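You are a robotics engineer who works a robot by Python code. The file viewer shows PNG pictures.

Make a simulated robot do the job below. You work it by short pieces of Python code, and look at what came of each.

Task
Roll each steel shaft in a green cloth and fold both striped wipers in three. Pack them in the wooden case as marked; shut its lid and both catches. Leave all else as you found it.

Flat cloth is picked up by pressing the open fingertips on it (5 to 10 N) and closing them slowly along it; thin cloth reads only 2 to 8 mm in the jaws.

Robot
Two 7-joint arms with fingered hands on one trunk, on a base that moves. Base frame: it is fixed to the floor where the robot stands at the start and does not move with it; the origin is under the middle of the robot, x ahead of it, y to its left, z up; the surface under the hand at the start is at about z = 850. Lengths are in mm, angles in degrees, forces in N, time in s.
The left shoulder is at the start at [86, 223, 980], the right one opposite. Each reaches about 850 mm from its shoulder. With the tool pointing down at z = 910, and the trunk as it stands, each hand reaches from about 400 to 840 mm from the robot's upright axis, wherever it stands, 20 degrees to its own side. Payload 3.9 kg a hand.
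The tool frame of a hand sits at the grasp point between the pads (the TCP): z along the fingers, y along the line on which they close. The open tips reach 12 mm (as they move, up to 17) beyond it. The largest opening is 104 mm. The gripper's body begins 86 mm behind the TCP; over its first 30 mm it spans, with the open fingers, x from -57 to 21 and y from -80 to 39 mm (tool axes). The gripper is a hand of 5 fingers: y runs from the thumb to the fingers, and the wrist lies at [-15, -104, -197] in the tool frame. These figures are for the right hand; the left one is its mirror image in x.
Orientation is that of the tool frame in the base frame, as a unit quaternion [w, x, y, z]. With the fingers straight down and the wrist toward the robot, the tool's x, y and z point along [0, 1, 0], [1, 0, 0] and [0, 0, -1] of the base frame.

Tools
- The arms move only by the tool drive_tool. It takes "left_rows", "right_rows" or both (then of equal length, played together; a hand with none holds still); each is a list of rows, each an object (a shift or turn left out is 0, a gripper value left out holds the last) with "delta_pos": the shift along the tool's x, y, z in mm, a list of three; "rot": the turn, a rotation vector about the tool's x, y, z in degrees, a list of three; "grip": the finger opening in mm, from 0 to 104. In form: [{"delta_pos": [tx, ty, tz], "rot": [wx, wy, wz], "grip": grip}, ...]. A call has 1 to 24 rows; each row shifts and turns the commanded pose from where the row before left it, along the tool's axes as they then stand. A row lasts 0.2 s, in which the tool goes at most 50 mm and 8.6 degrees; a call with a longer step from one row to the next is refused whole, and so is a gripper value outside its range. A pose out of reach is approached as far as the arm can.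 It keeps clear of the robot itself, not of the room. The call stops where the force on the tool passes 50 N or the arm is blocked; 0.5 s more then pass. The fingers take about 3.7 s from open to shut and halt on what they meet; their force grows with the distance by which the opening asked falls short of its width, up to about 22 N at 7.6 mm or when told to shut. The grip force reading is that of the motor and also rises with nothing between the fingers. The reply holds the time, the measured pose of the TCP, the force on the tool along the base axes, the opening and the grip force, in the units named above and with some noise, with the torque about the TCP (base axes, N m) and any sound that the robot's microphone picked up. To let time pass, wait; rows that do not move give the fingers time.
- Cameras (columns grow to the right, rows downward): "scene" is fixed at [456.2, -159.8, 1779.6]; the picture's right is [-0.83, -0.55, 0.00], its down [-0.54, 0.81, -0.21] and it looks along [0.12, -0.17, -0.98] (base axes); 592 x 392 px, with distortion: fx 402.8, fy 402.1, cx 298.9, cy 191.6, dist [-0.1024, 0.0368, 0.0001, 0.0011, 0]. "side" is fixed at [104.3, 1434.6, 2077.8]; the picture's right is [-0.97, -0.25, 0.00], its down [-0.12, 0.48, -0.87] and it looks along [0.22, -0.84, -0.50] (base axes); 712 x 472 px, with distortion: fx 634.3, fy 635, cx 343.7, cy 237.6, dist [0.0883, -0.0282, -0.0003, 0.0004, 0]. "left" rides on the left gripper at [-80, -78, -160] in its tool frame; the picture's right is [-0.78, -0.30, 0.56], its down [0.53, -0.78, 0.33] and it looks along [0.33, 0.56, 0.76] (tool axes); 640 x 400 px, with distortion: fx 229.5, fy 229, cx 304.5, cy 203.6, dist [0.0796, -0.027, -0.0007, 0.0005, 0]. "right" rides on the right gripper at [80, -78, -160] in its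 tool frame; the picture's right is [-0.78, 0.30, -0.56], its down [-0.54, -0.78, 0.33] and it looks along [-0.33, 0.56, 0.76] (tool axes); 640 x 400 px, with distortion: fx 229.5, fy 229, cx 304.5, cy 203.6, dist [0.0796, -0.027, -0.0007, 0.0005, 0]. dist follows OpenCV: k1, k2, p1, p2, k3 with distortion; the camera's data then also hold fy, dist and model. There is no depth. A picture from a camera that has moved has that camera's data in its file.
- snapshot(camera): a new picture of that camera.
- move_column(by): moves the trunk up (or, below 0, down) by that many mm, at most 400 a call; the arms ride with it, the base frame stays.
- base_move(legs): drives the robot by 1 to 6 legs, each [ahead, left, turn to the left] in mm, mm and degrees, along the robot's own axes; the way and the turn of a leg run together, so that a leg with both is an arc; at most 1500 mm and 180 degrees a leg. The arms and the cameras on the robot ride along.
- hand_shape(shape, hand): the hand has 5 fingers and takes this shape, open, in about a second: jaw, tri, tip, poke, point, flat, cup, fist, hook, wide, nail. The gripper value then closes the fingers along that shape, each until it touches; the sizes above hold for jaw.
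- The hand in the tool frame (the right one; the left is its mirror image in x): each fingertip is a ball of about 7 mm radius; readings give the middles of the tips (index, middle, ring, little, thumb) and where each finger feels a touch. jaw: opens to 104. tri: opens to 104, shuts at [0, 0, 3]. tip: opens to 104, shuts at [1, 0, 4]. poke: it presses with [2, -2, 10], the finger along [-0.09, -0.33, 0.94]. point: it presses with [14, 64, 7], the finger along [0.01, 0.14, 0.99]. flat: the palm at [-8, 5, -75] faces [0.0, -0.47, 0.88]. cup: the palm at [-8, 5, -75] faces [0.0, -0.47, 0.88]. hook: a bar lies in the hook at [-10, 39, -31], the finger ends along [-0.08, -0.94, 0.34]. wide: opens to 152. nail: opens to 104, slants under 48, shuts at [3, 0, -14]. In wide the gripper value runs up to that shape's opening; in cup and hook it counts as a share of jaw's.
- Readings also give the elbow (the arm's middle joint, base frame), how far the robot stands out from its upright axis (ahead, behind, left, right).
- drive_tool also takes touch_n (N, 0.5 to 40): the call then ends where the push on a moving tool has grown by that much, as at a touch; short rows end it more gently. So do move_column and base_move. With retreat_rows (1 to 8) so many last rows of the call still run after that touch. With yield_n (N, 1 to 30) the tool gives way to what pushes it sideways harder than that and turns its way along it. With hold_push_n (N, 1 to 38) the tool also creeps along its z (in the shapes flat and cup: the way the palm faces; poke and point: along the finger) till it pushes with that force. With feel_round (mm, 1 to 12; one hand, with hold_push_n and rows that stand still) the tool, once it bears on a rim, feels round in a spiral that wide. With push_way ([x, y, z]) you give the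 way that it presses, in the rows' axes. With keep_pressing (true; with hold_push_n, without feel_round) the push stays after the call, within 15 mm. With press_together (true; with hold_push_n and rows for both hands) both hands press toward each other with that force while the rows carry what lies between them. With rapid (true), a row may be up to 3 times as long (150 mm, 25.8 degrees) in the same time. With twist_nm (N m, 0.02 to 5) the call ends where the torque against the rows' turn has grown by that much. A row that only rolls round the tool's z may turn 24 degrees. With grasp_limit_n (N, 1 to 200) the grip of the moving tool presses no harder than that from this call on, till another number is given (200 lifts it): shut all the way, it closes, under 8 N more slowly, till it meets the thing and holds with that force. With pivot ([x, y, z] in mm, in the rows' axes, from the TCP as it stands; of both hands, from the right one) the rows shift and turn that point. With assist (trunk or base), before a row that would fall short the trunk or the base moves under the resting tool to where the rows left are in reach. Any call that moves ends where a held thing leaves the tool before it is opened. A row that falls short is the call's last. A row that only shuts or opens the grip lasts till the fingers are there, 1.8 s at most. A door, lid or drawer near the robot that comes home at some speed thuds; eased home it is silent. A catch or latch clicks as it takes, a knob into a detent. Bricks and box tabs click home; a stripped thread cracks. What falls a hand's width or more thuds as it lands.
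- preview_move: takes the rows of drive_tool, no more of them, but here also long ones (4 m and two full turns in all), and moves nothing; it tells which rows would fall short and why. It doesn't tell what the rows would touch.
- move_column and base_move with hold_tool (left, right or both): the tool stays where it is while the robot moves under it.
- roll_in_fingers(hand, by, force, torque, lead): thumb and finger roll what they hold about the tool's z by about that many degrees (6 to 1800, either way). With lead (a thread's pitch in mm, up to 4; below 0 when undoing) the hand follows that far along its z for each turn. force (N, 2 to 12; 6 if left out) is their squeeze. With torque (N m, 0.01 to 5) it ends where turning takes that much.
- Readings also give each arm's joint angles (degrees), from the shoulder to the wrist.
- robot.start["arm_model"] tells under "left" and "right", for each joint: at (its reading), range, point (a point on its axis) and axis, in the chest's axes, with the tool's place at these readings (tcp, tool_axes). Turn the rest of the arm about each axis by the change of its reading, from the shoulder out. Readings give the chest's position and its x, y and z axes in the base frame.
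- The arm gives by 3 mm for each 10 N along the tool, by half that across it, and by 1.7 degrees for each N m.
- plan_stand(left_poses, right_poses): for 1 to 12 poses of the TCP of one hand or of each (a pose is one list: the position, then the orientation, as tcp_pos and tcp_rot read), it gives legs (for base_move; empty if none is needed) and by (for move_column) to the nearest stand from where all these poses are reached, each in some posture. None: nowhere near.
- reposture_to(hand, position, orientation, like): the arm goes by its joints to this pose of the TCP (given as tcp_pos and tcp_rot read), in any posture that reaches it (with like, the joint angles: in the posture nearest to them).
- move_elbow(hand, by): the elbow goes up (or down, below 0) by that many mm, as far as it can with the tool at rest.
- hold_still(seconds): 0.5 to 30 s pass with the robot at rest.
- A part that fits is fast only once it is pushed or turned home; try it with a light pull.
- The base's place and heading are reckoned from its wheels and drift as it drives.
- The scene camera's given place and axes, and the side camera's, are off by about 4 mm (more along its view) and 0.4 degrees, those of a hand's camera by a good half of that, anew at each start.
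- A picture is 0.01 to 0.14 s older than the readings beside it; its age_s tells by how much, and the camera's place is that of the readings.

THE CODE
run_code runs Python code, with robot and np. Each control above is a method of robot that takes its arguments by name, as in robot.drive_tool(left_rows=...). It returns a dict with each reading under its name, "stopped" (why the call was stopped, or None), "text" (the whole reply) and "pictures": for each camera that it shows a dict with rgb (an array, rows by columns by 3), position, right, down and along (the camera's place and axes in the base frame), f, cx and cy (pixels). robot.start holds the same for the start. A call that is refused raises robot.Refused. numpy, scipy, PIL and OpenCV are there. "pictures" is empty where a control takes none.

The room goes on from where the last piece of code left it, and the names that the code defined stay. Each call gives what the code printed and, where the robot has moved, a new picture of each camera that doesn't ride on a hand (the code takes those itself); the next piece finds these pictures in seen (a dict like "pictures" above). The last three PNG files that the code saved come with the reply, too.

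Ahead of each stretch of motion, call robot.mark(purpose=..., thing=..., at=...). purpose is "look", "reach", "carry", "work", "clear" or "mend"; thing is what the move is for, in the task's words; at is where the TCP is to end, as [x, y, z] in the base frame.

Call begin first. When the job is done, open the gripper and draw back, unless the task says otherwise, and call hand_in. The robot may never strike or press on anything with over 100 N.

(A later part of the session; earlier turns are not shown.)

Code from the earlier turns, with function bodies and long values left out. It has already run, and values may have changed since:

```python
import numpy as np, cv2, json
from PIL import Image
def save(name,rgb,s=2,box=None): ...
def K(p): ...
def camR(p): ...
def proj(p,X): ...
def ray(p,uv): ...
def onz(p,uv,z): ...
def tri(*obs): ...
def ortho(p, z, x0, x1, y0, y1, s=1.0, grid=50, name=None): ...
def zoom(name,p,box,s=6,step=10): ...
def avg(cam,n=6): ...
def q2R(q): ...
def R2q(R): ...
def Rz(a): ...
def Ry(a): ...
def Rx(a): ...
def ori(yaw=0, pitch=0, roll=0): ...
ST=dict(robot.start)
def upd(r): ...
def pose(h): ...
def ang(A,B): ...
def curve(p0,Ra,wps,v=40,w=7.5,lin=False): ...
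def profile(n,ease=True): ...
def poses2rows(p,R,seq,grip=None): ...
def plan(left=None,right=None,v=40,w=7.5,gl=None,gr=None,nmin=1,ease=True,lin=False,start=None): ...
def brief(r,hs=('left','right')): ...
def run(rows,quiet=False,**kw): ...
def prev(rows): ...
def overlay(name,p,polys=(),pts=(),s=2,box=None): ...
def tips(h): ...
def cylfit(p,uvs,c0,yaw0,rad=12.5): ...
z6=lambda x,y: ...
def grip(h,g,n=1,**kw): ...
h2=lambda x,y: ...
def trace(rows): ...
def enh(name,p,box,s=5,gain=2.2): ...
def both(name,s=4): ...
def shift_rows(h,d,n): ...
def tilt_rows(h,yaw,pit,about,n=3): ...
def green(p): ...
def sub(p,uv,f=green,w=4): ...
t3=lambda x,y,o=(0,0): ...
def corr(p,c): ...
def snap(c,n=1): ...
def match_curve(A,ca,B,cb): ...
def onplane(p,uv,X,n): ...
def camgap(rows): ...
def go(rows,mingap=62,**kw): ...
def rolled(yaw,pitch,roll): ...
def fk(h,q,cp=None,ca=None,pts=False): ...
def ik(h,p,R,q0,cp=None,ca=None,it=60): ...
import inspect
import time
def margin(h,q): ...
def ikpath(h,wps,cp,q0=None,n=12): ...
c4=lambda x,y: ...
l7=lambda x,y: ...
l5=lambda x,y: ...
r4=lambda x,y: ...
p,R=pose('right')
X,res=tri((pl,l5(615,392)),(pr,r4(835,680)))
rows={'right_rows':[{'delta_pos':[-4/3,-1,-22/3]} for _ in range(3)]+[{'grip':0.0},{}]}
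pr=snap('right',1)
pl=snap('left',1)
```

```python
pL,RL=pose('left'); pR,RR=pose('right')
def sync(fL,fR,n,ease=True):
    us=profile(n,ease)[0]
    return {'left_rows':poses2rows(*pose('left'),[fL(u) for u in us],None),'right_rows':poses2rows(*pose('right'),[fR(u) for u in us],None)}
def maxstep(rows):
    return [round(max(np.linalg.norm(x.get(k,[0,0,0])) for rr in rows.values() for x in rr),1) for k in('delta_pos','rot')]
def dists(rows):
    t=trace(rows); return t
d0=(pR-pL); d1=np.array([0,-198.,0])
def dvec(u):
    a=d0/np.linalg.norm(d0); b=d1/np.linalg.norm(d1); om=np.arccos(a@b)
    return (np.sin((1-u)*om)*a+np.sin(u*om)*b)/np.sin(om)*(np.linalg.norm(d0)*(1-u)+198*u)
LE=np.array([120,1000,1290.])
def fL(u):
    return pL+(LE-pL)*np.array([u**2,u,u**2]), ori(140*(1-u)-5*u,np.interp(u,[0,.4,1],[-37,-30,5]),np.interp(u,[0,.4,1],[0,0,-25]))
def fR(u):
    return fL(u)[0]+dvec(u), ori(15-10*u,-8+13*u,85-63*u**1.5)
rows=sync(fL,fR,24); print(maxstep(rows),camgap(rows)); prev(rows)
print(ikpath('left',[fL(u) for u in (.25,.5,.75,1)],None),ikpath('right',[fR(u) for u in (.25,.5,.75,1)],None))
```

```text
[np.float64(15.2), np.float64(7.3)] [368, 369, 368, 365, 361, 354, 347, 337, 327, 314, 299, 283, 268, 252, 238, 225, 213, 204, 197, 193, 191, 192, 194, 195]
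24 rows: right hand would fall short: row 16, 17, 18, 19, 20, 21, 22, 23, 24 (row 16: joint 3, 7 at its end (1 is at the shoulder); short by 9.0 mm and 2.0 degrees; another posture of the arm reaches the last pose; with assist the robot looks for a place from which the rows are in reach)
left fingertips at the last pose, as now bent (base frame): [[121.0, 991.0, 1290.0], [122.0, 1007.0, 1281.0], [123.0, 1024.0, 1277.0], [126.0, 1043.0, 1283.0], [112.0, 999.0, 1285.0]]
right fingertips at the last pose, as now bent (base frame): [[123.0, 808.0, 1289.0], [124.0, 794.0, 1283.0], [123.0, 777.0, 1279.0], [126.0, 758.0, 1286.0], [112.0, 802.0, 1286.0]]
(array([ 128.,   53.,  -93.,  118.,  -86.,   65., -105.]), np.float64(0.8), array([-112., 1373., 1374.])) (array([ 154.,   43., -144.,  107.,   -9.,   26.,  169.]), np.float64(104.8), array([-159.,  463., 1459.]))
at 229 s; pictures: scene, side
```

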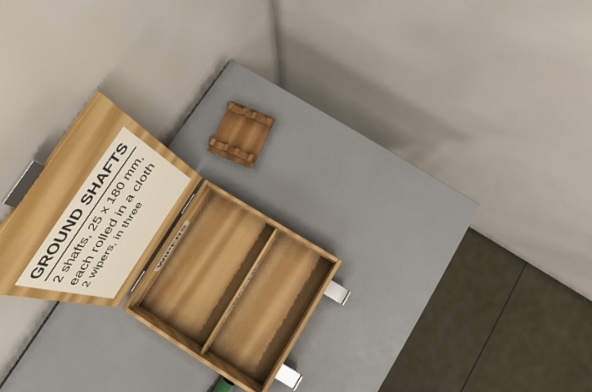

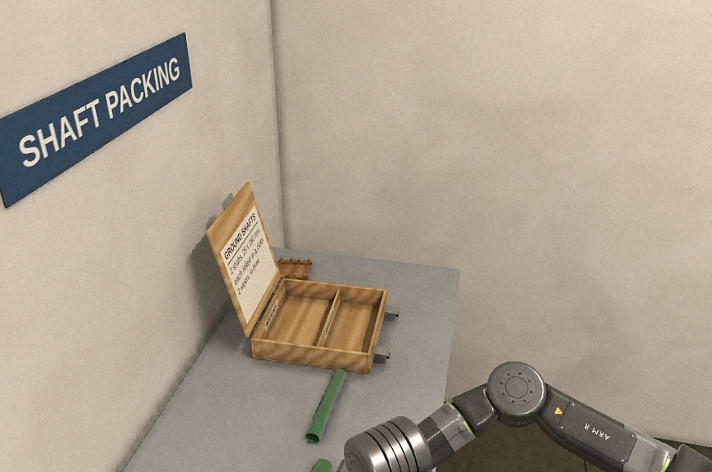

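```python
def mk(ymid,yend,rend,pw,ze,pe=5):
    LE=np.array([115,1000,ze])
    def fL(u):
        return pL+(LE-pL)*np.array([u,u,u**2]), ori(140*(1-u)-5*u,np.interp(u,[0,.4,1],[-37,-30,pe]),np.interp(u,[0,.4,1],[0,0,-25]))
    def fR(u):
        return fL(u)[0]+dvec(u), ori(np.interp(u,[0,.45,1],[15,ymid,yend]),np.interp(u,[0,.4,1],[-8,5,pe]),85-(85-rend)*u**pw)
    return fL,fR
for a in [(-15,-5,25,2,1280),(-20,0,25,2,1280),(-20,-10,30,1.5,1280),(-10,0,25,2,1270,12)]:
    fL,fR=mk(*a); rows=sync(fL,fR,24)
    print(a,maxstep(rows),min(camgap(rows)),robot.preview_move(**rows)['text'].split('\n')[0][:200])
    print('  ',ikpath('right',[fR(u) for u in np.linspace(.1,1,10)],None,n=3))
```

```text
(-15, -5, 25, 2, 1280) [np.float64(13.0), np.float64(7.3)] 187 every row is in reach
   (array([111.,  50., -72., 123.,  81., -82.,  89.]), np.float64(1.0), array([ -75.,  440., 1331.]))
(-20, 0, 25, 2, 1280) [np.float64(13.0), np.float64(7.3)] 193 every row is in reach
   (array([106.,  50., -67., 122.,  82., -81.,  82.]), np.float64(0.9), array([ -71.,  438., 1314.]))
(-20, -10, 30, 1.5, 1280) [np.float64(13.0), np.float64(7.3)] 185 every row is in reach
   (array([110.,  51., -72., 125.,  78., -81.,  97.]), np.float64(1.0), array([ -79.,  435., 1326.]))
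(-10, 0, 25, 2, 1270, 12) [np.float64(12.9), np.float64(7.7)] 193 every row is in reach
   (array([116.,  55., -81., 128.,  77., -70.,  87.]), np.float64(1.0), array([-100.,  422., 1337.]))
at 229 s; pictures: scene, side
```

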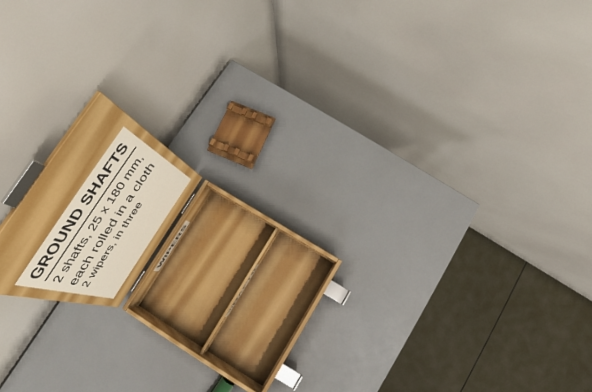

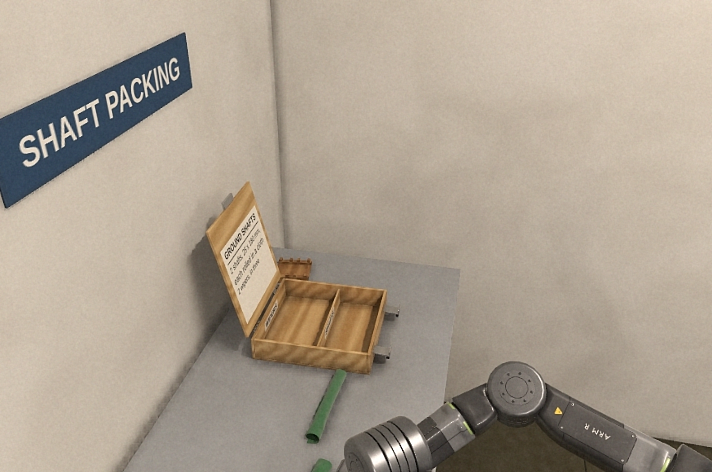

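```python
fL,fR=mk(-20,0,25,2,1280); rows=sync(fL,fR,24)
robot.mark(purpose='work',thing='red striped wiper (spread it)',at=[115,1000,1280])
r=go(rows); time.sleep(2.5)
pr=snap('right',1); pl=snap('left',1); save('a.png',pl['rgb'],2); save('b.png',pr['rgb'],2)
```

```text
t 234.5 stopped: None base [-297.7, 900.0, -0.3] trunk [-358.0, 33.0]
  left [114.6, 998.9, 1280.3] ypr [ -4.8   5.2 -25.4] F [0.0, -0.1, -0.1] T [0.03, 0.01, 0.03] w 0.0 gf 10.8 j [ 132.   54.  -99.  120.  -86.   61. -104.] el [-125.0, 1375.0, 1382.0]
  right [114.7, 803.0, 1280.7] ypr [-0.2  4.9 25.2] F [0.3, 0.4, 0.5] T [-0.09, 0.09, -0.04] w 0.0 gf 10.8 j [103.  48. -63. 121.  81. -84.  82.] el [-63.0, 442.0, 1306.0]
   | left joints allow a turn about the tool's z of: [40.0, -320.0]
   | right joints allow a turn about the tool's z of: [140.0, -220.0]
at 235 s; pictures: scene, side, a.png, b.png
```

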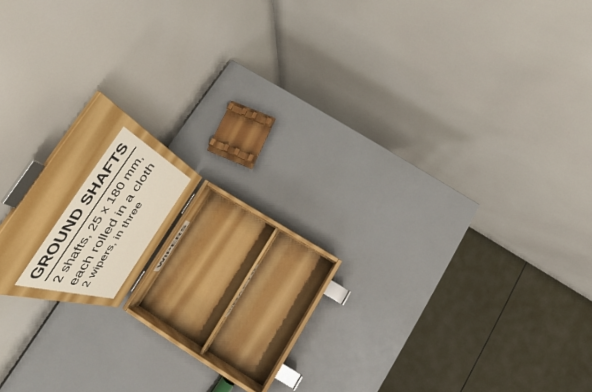

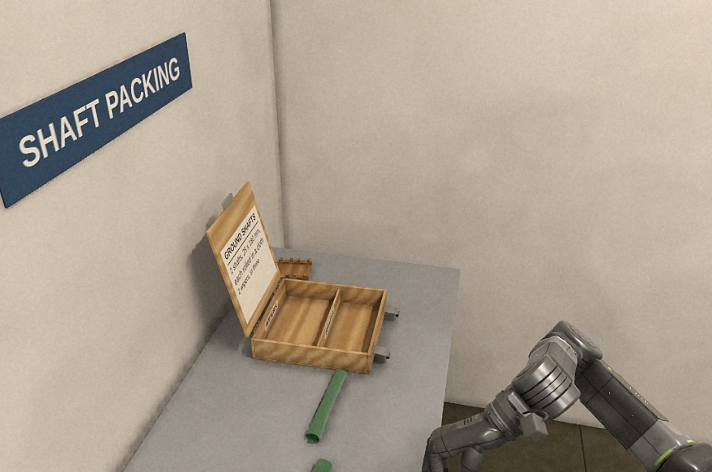

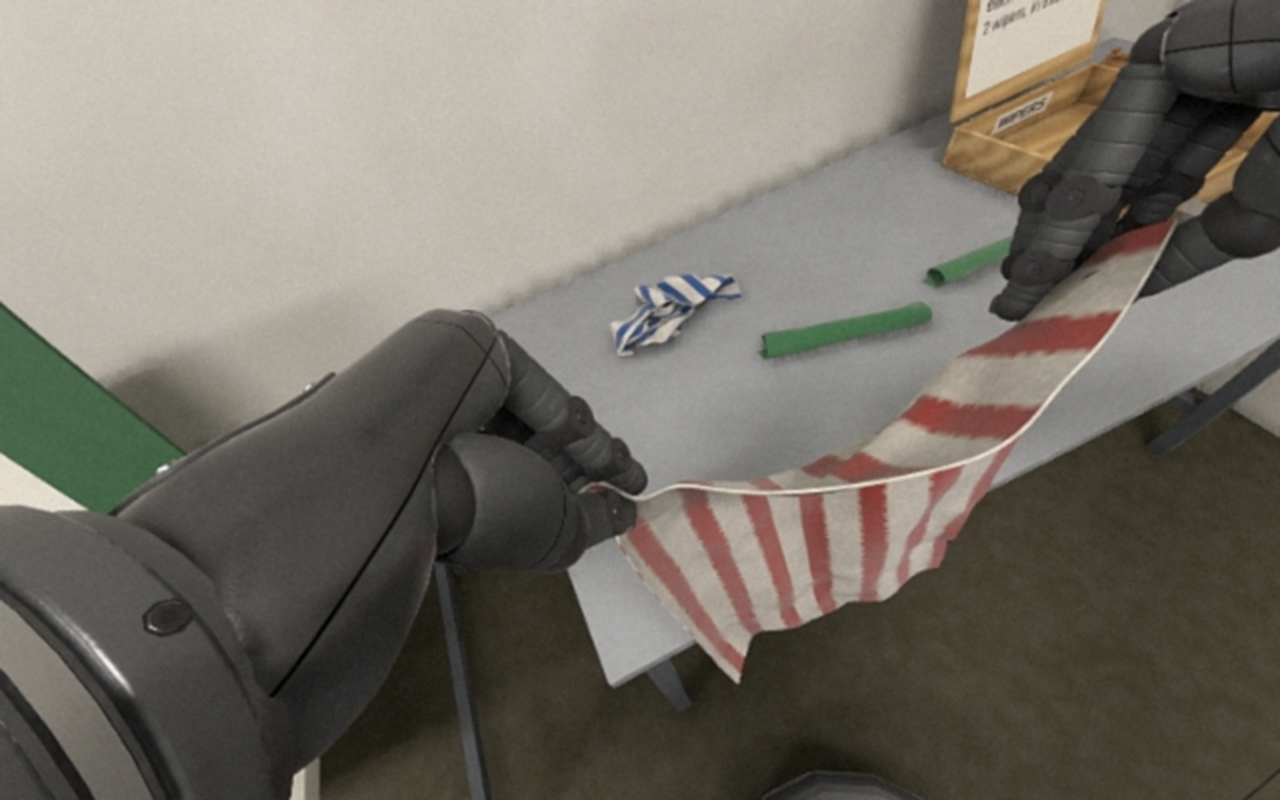

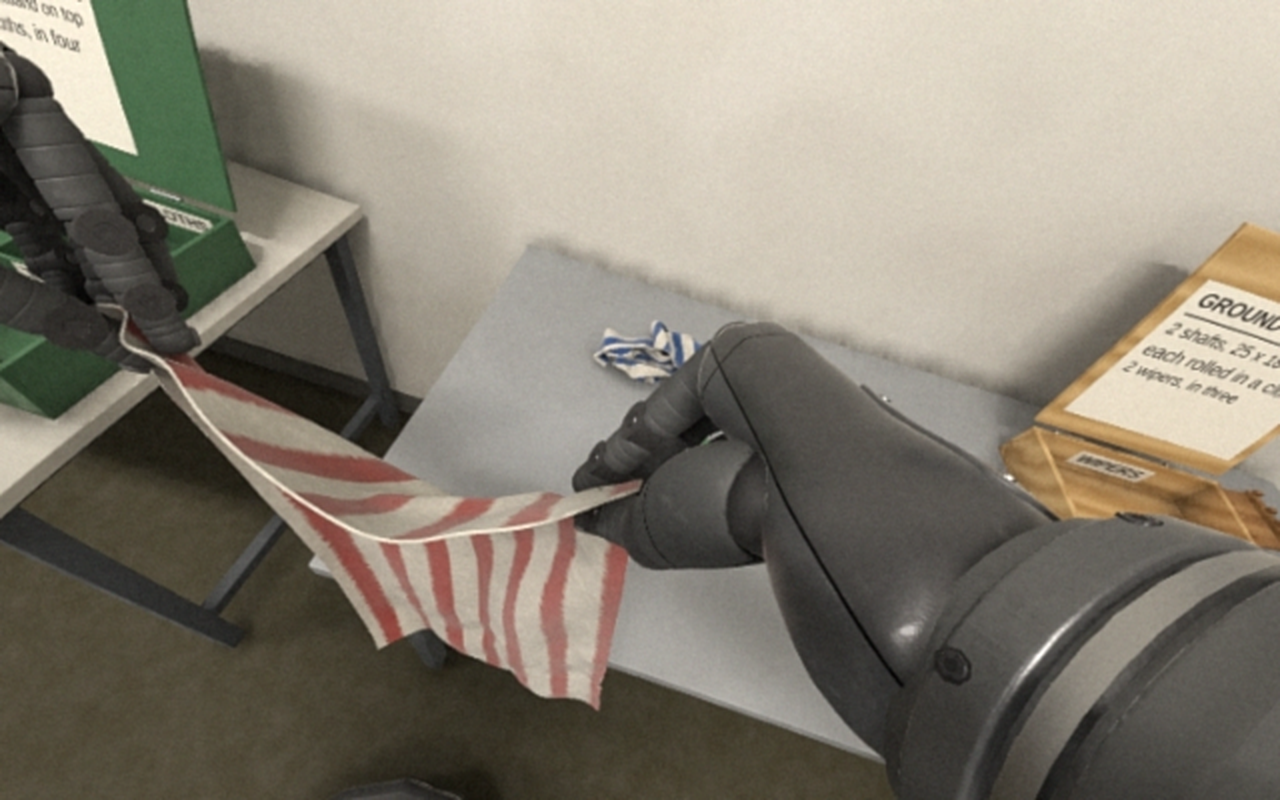

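```python
pr=snap('right',3); pl=snap('left',3)
print('C',tri((pl,h2(739,683)),(pr,h2(380,648))))
print('A',tri((pl,h2(1175,218)),(pr,h2(642,481))))
print('B',tri((pl,h2(585,490)),(pr,h2(100,305))))
for z in (880,900,920,940): 
    X=onz(pr,h2(599,710),z); print('D',X.round(),(proj(pl,X)[0]+.5)*2)
# top edge
eL=[(700,487),(770,492),(870,484),(950,464),(1020,430),(1080,360),(1125,310)]
eR=[(165,362),(225,435),(285,490),(335,520),(390,540),(440,537),(490,531),(560,518)]
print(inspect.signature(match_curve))
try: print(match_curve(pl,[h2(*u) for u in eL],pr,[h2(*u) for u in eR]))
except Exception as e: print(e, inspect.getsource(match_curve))
print('table',[onz(pl,h2(*u),850).round() for u in [(610,685),(690,645),(1000,468),(1200,365)]],[onz(pr,h2(*u),850).round() for u in [(310,565),(620,662),(865,750)]])
enh('a.png',pl,(290,220,520,360),5,1.1); enh('b.png',pr,(130,230,340,370),5,1.1)
```

```text
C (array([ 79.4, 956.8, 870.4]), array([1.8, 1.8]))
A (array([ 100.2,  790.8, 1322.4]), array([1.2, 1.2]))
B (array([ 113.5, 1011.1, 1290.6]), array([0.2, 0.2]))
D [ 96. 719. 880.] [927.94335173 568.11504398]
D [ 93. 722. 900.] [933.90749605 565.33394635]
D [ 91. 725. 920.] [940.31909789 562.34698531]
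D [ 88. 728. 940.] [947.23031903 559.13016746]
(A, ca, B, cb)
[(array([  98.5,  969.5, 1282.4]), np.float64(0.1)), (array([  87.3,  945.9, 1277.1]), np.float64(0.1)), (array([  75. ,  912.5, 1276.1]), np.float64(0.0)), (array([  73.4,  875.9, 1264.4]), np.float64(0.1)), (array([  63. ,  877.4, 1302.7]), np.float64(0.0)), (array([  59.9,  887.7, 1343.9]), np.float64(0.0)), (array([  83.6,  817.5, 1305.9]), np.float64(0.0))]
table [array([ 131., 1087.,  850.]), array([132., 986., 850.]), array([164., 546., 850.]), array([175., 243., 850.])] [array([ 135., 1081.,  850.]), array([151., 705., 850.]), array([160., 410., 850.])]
at 235 s; pictures: a.png, b.png
```

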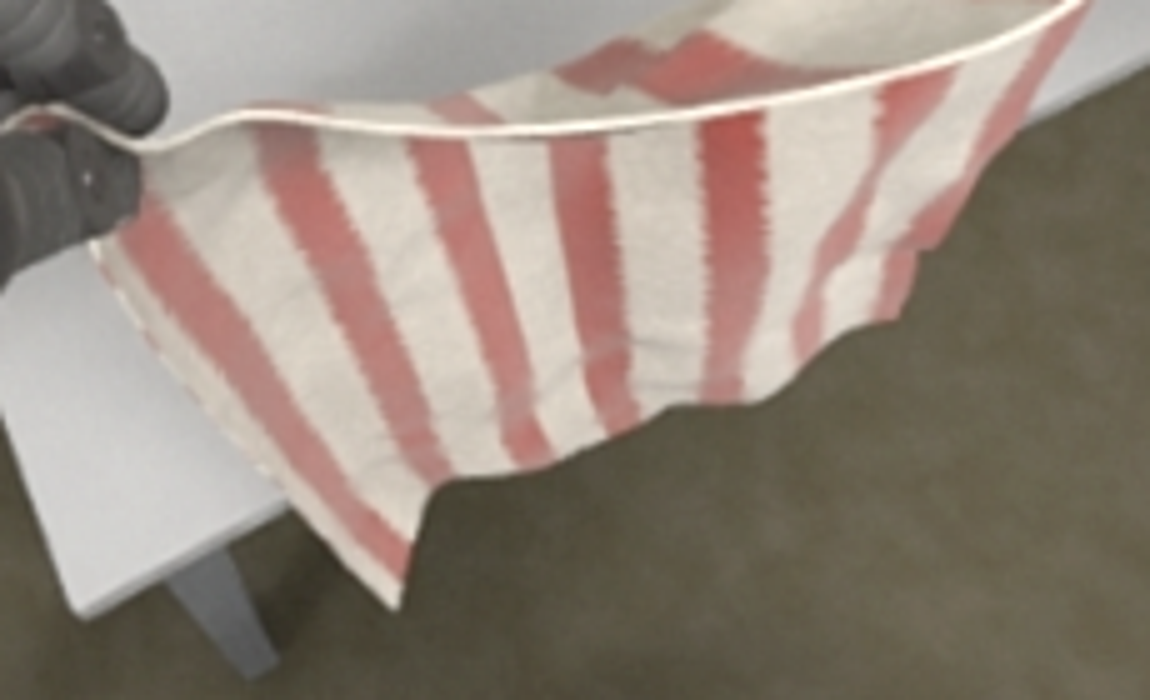

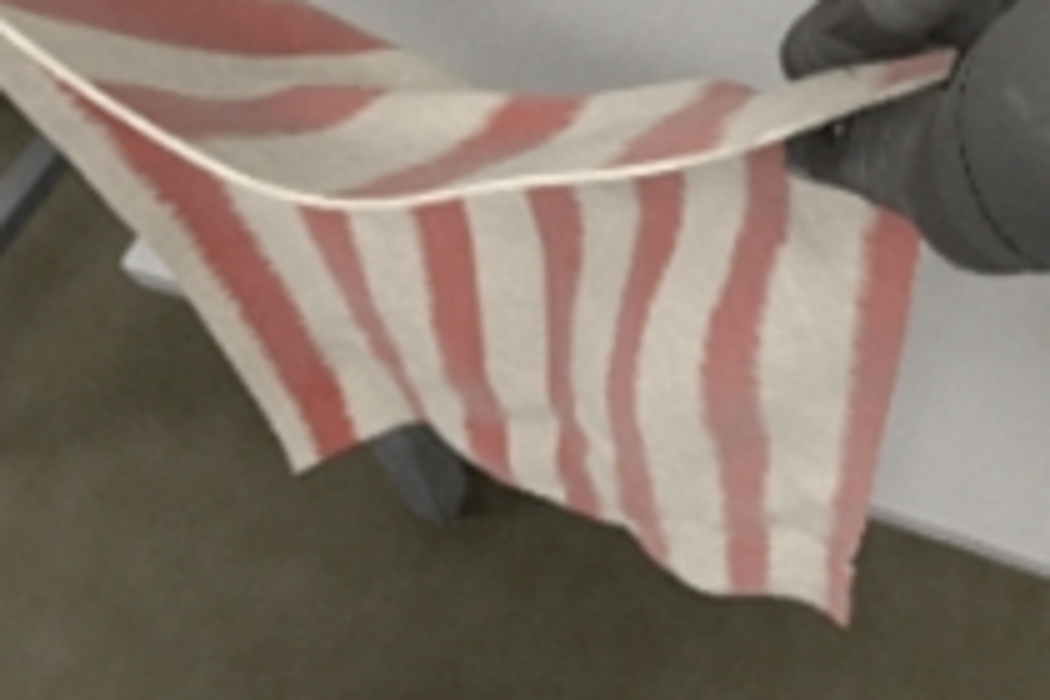

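```python
Dd=tri((pl,h2(940,567)),(pr,h2(599,710))); print('D',Dd)
YT=3.0
U=np.array([np.cos(np.radians(YT)),np.sin(np.radians(YT)),0]); V=np.array([-U[1],U[0],0]); Z=np.array([0,0,1.])
O1=np.array([140,900,852.])   # table edge at lane centre
def pair(a,h,pitch,dirv,sep=202,dd=26,rl=-20,rr=20,O=None,yl=0,yr=0):
    # a: along U from the table edge, h: height; dirv: angle (deg) of the cloth leaving the hands: 0 down, +90 far, -90 near
    O=O1 if O is None else O
    c=O+U*a+Z*h; d=U*np.sin(np.radians(dirv))-Z*np.cos(np.radians(dirv))
    return (c+V*sep/2-d*dd/2,ori(YT+yl,pitch,rl)),(c-V*sep/2+d*dd/2,ori(YT+yr,pitch,rr))
W=[pair(-38,300,0,0),pair(-10,215,0,-5),pair(150,140,-5,-50),pair(352,62,-10,-62)]
rows=plan(left=[w[0] for w in W],right=[w[1] for w in W],v=32)
print(len(rows['left_rows']),min(camgap(rows))); prev(rows)
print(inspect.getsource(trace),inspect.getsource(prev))
```

```text
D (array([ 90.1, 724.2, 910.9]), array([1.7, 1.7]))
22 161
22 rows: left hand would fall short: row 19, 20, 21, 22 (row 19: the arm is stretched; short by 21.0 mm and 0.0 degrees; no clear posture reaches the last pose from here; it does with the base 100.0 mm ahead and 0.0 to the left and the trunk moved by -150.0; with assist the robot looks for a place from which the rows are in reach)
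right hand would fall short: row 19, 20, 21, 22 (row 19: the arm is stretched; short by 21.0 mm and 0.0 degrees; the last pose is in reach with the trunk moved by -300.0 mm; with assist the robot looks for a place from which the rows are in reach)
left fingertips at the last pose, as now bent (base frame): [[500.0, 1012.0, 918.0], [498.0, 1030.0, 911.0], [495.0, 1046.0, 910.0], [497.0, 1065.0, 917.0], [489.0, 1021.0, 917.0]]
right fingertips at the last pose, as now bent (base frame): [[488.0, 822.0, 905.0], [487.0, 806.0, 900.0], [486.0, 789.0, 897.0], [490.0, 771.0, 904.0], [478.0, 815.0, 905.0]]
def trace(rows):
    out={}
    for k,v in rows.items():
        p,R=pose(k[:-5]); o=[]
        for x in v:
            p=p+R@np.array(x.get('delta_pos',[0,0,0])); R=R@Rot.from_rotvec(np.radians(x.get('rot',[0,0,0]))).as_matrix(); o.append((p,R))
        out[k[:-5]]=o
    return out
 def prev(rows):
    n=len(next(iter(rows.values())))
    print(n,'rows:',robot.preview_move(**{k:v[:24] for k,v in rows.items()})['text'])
at 235 s; pictures: scene, side
```

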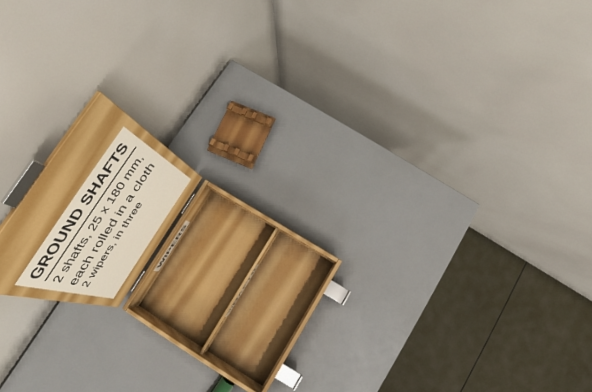

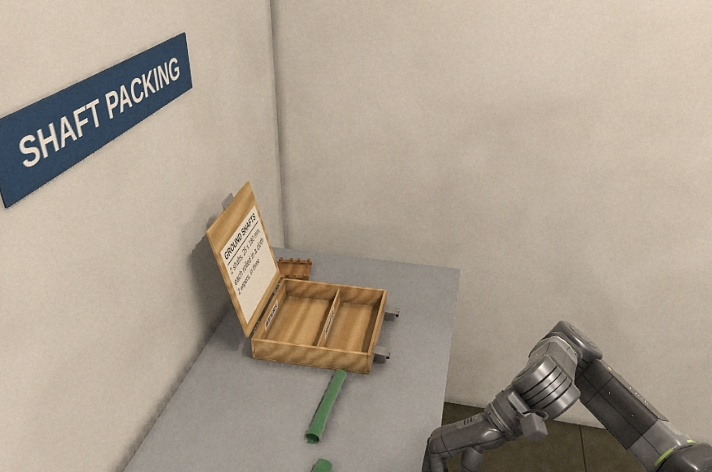

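```python
Xb,res=tri((pl,(377.5,316)),(pr,(212.5,313.5))); print(Xb,res)
if Xb[0]<128:
    robot.mark(purpose='carry',thing='red striped wiper',at=[115,999,1070])
    r=upd(robot.move_column(by=-210)); brief(r); print(ST['chest position'])
    W=[pair(10,200,0,-15,dd=30),pair(160,135,0,-50,dd=30),pair(352,62,0,-65,dd=30)]
    rows=plan(left=[w[0] for w in W],right=[w[1] for w in W],v=28)
    print(len(rows['left_rows']),min(camgap(rows))); prev(rows)
    pr=snap('right',1); pl=snap('left',1); save('a.png',pl['rgb'],2); save('b.png',pr['rgb'],2)
```

```text
[107.6 919.1 892.8] [0.5 0.5]
t 238.2 stopped: None base [-297.7, 900.0, -0.3] trunk [-148.0, 243.0]
  left [113.2, 999.1, 1071.2] ypr [ -5.2   5.  -25. ] F [0.2, -0.6, -0.3] T [0.07, 0.0, 0.04] w 0.0 gf 10.7 j [114.  51. -53. 128. -91.  89. -98.] el [-12.0, 1365.0, 1078.0]
  right [113.3, 803.1, 1071.8] ypr [-0.2  5.3 24.9] F [0.6, 0.2, 0.3] T [-0.07, 0.09, 0.0] w 0.0 gf 10.8 j [ 105.   41.  -40.  129.   82. -104.   88.] el [28.0, 471.0, 1048.0]
[-263.9, 899.7, 1027.9]
17 163
17 rows: every row is in reach
left fingertips at the last pose, as now bent (base frame): [[504.0, 1012.0, 919.0], [503.0, 1030.0, 912.0], [500.0, 1046.0, 910.0], [501.0, 1065.0, 917.0], [493.0, 1021.0, 916.0]]
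right fingertips at the last pose, as now bent (base frame): [[487.0, 823.0, 903.0], [487.0, 808.0, 897.0], [485.0, 791.0, 894.0], [488.0, 773.0, 901.0], [476.0, 817.0, 900.0]]
at 239 s; pictures: scene, side, a.png, b.png
```

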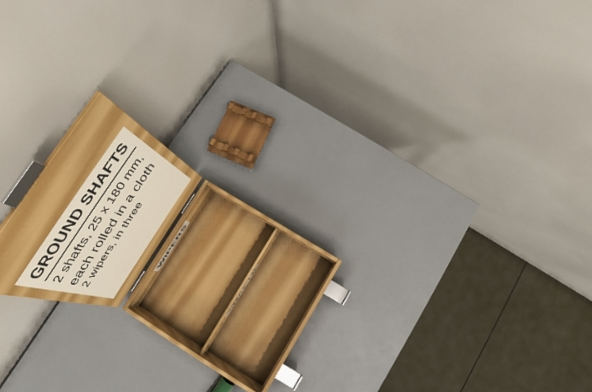

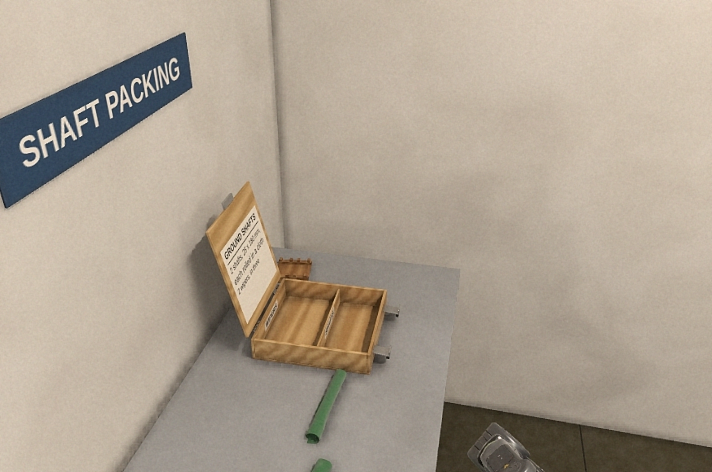

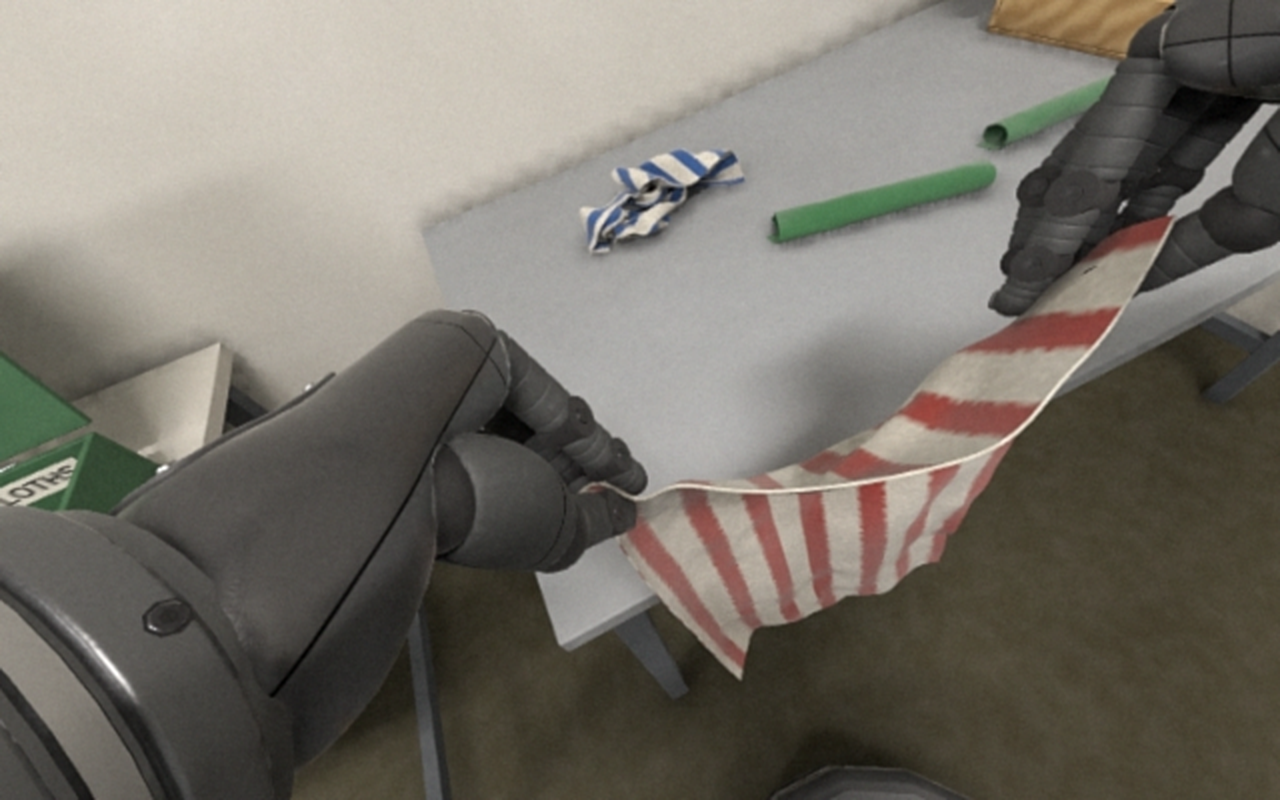

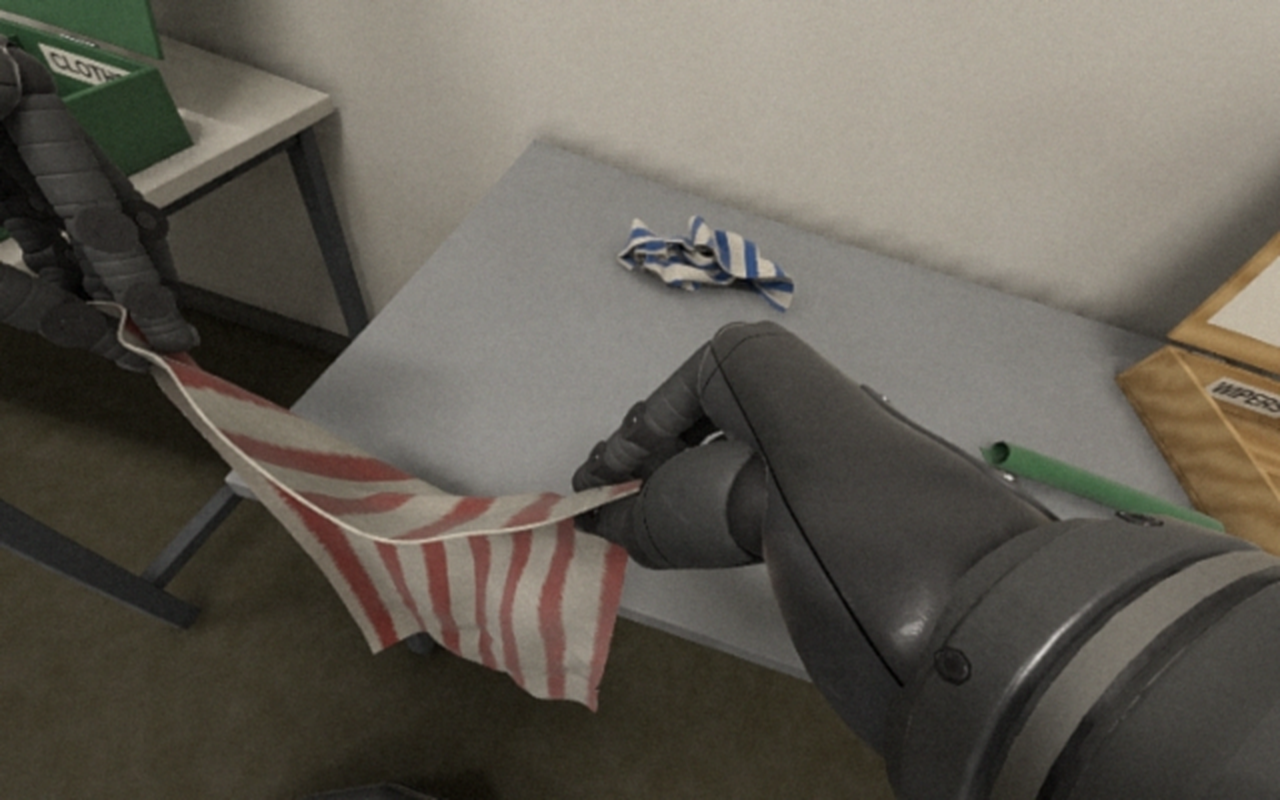

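```python
kw=dict(dd=30,sep=207)
for pe in (-12,-6,0):
    W=[pair(-5,205,0,-10,**kw),pair(160,135,pe*.6,-50,**kw),pair(348,62,pe,-65,**kw)]
    rows=plan(left=[w[0] for w in W],right=[w[1] for w in W],v=26)
    t=robot.preview_move(**rows)['text'].split('\n')[0]
    if t.startswith('every'): break
print(pe,len(rows['left_rows']),min(camgap(rows)))
robot.mark(purpose='carry',thing='red striped wiper (lay it flat)',at=W[-1][0][0].round().tolist())
r=go(rows)
pr=snap('right',2); pl=snap('left',2); save('a.png',pl['rgb'],2); save('b.png',pr['rgb'],2)
```

```text
0 19 168
t 244.1 stopped: None base [-297.7, 900.0, -0.3] trunk [-148.0, 243.0]
  left [497.6, 1022.8, 920.5] ypr [  3.2   0.  -20. ] F [0.2, -0.3, -0.1] T [0.04, 0.03, 0.03] w 0.0 gf 10.5 j [ 104.   12.  -68.   33. -106.   62. -152.] el [98.0, 1174.0, 1040.0]
  right [480.4, 813.1, 904.1] ypr [ 2.9 -0.3 20.4] F [0.1, 0.2, 0.7] T [-0.07, 0.07, -0.02] w 0.0 gf 10.9 j [ 98.  10. -57.  38.  65. -65.  26.] el [98.0, 633.0, 1012.0]
   | left joints allow a turn about the tool's z of: [10.0, -20.0]
   | right joints allow a turn about the tool's z of: [30.0, -30.0]
at 244 s; pictures: scene, side, a.png, b.png
```

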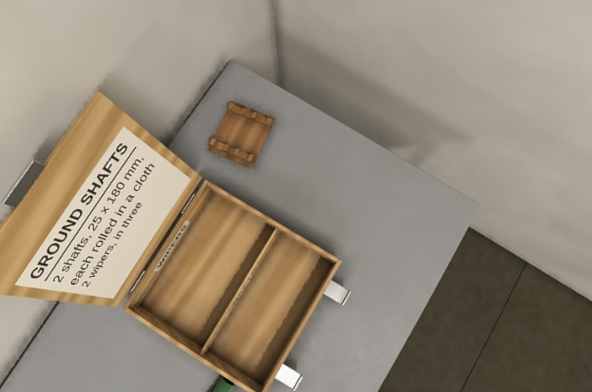

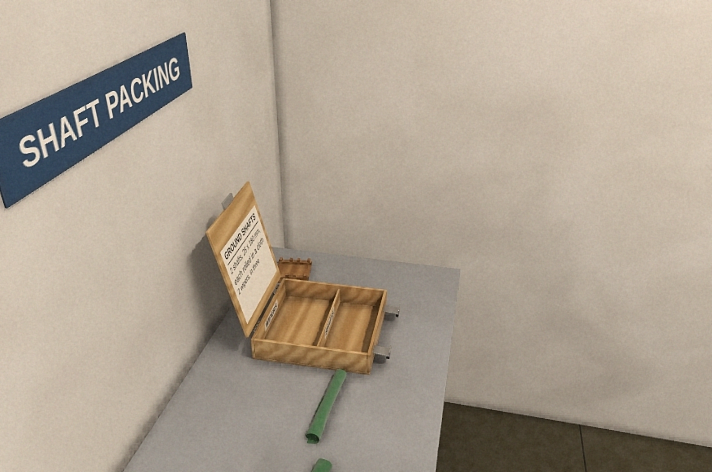

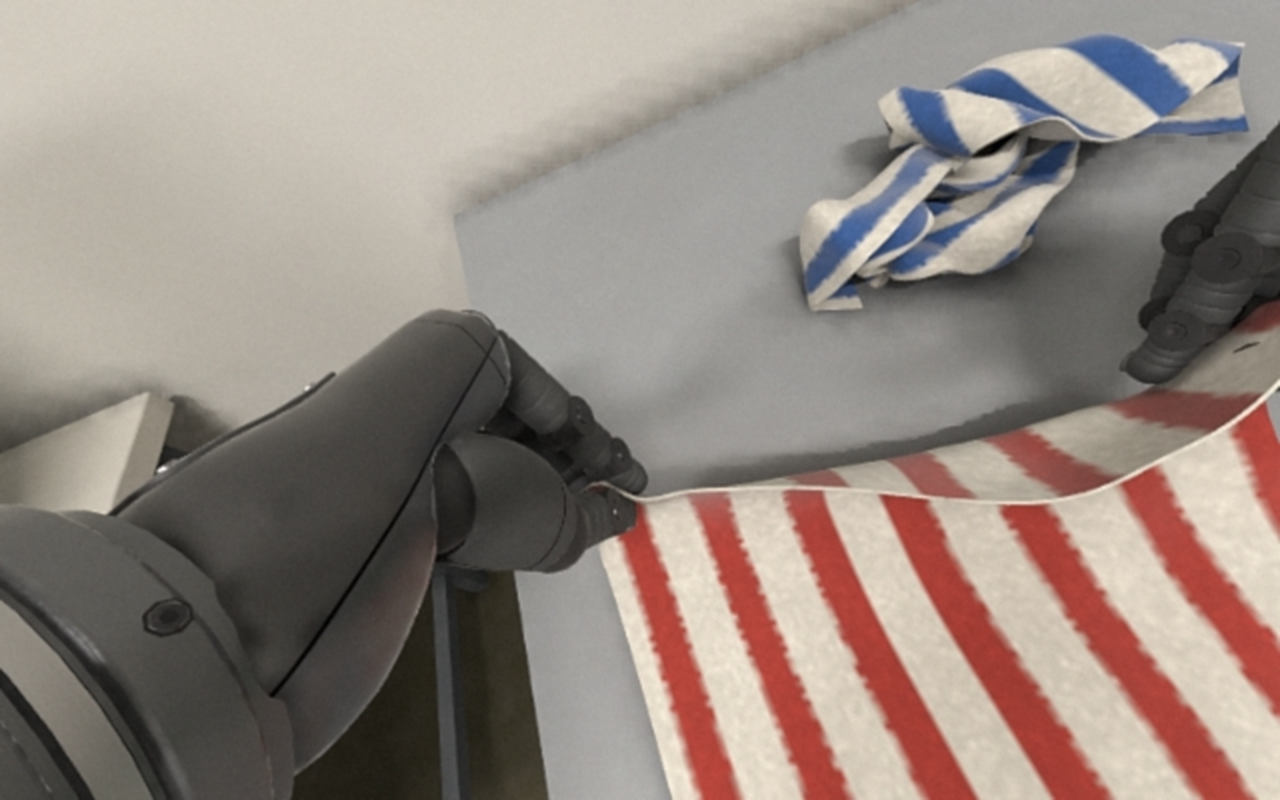

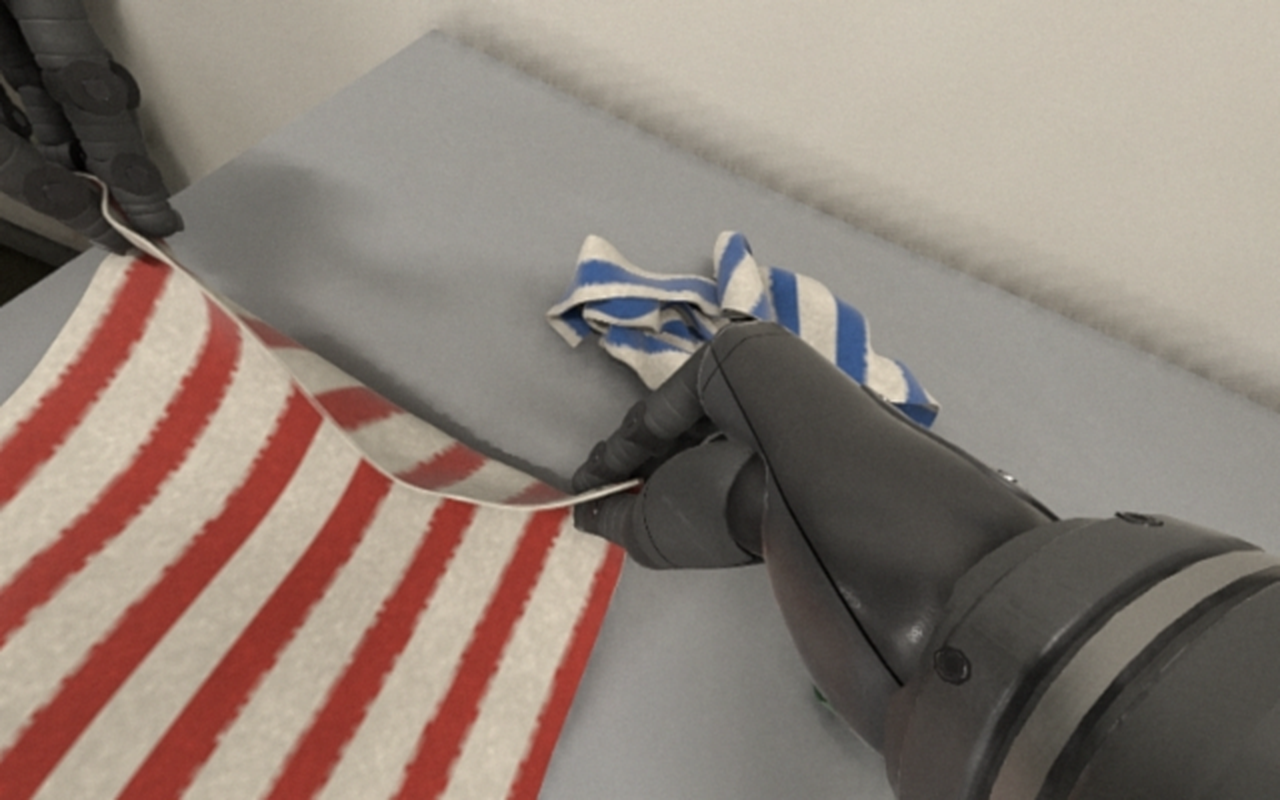

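```python
BL1,BR1=pl,pr
a=ortho(pl,852,200,560,720,1120,1.8); b=ortho(pr,852,200,560,720,1120,1.8)
Image.fromarray(np.hstack([a,b])).save('a.png')
def uvc(X,O=None): 
    d=np.array(X)-(O1 if O is None else O); return np.array([d@U,d@V]).round(1)
print('left edge',[uvc(onz(pl,h2(*u),852)) for u in [(672,798),(655,735)]])
print('right edge',[uvc(onz(pr,h2(*u),852)) for u in [(538,798),(565,720)]])
```

```text
left edge [array([261.2, 131.7]), array([281.8, 131.2])]
right edge [array([ 233.9, -127.5]), array([ 259.2, -128.8])]
at 244 s; pictures: a.png
```

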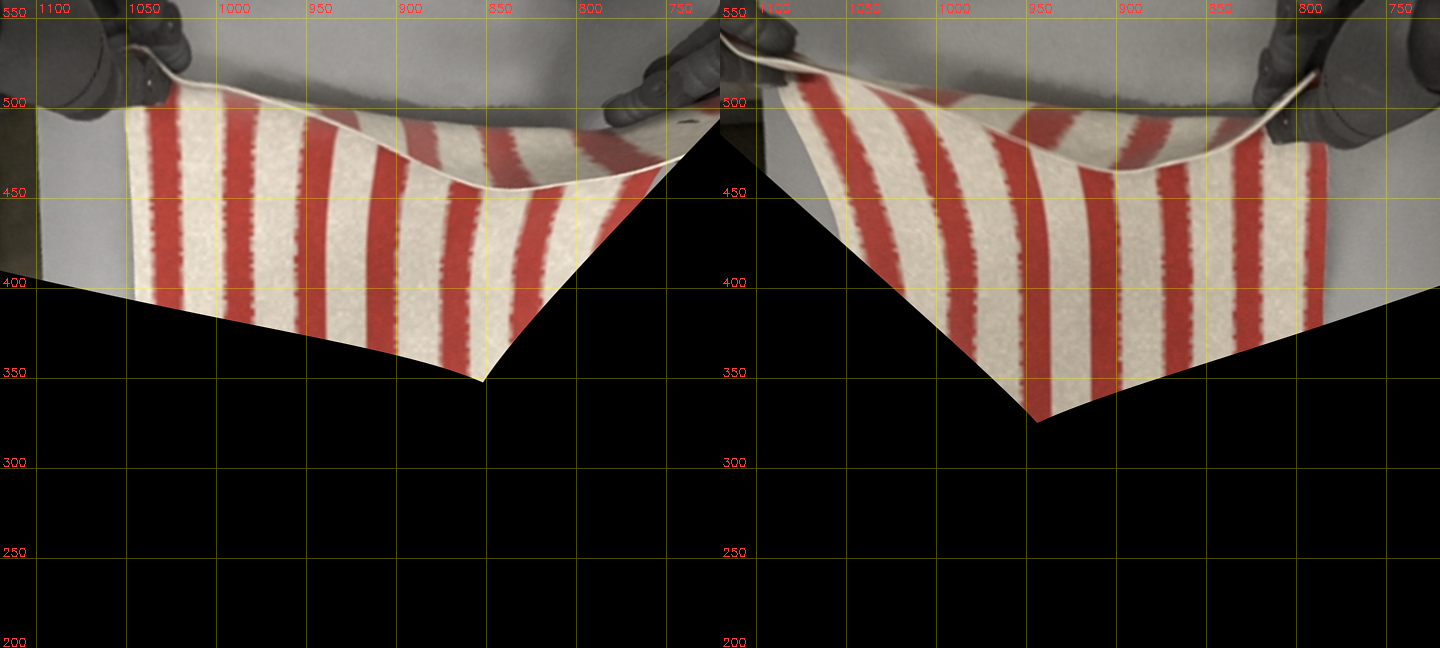

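```python
kw=dict(dd=30,sep=208,O=O1+V*1)
W=[pair(320,100,5,-35,**kw),pair(258,120,14,10,**kw),pair(195,88,24,55,**kw),pair(150,28,30,72,**kw)]
rows=plan(left=[w[0] for w in W],right=[w[1] for w in W],v=22)
robot.mark(purpose='work',thing='red striped wiper (first fold)',at=W[-1][0][0].round().tolist())
r=go(rows)
pr=snap('right',2); pl=snap('left',2); save('a.png',pl['rgb'],2); save('b.png',pr['rgb'],2)
a=ortho(pl,856,80,480,720,1120,1.8); b=ortho(pr,856,80,480,720,1120,1.8)
Image.fromarray(np.hstack([a,b])).save('c.png'); print(tips('left').round(),tips('right').round())
```

```text
t 248.7 stopped: None base [-297.7, 900.0, -0.3] trunk [-148.0, 243.0]
  left [270.0, 1011.8, 884.1] ypr [  2.9  29.9 -20.1] F [0.3, -0.3, -0.2] T [0.02, 0.01, 0.05] w 0.0 gf 11.3 j [  83.   52.  -74.  128. -162.   66.  -90.] el [-17.0, 1367.0, 954.0]
  right [308.3, 805.6, 876.3] ypr [ 3.3 30.2 19.5] F [0.4, 0.7, 0.6] T [-0.08, 0.08, -0.06] w 0.0 gf 10.5 j [ 71.  44. -60. 118.  22. -58.  72.] el [-11.0, 459.0, 902.0]
   | left joints allow a turn about the tool's z of: [50.0, -340.0]
   | right joints allow a turn about the tool's z of: [120.0, -40.0]
[[ 272. 1004.  883.]
 [ 276. 1022.  878.]
 [ 274. 1038.  875.]
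 [ 271. 1056.  882.]
 [ 265. 1013.  876.]] [[312. 812. 875.]
 [315. 797. 871.]
 [315. 780. 868.]
 [315. 761. 875.]
 [303. 806. 869.]]
at 249 s; pictures: scene, side, a.png, b.png, c.png
```

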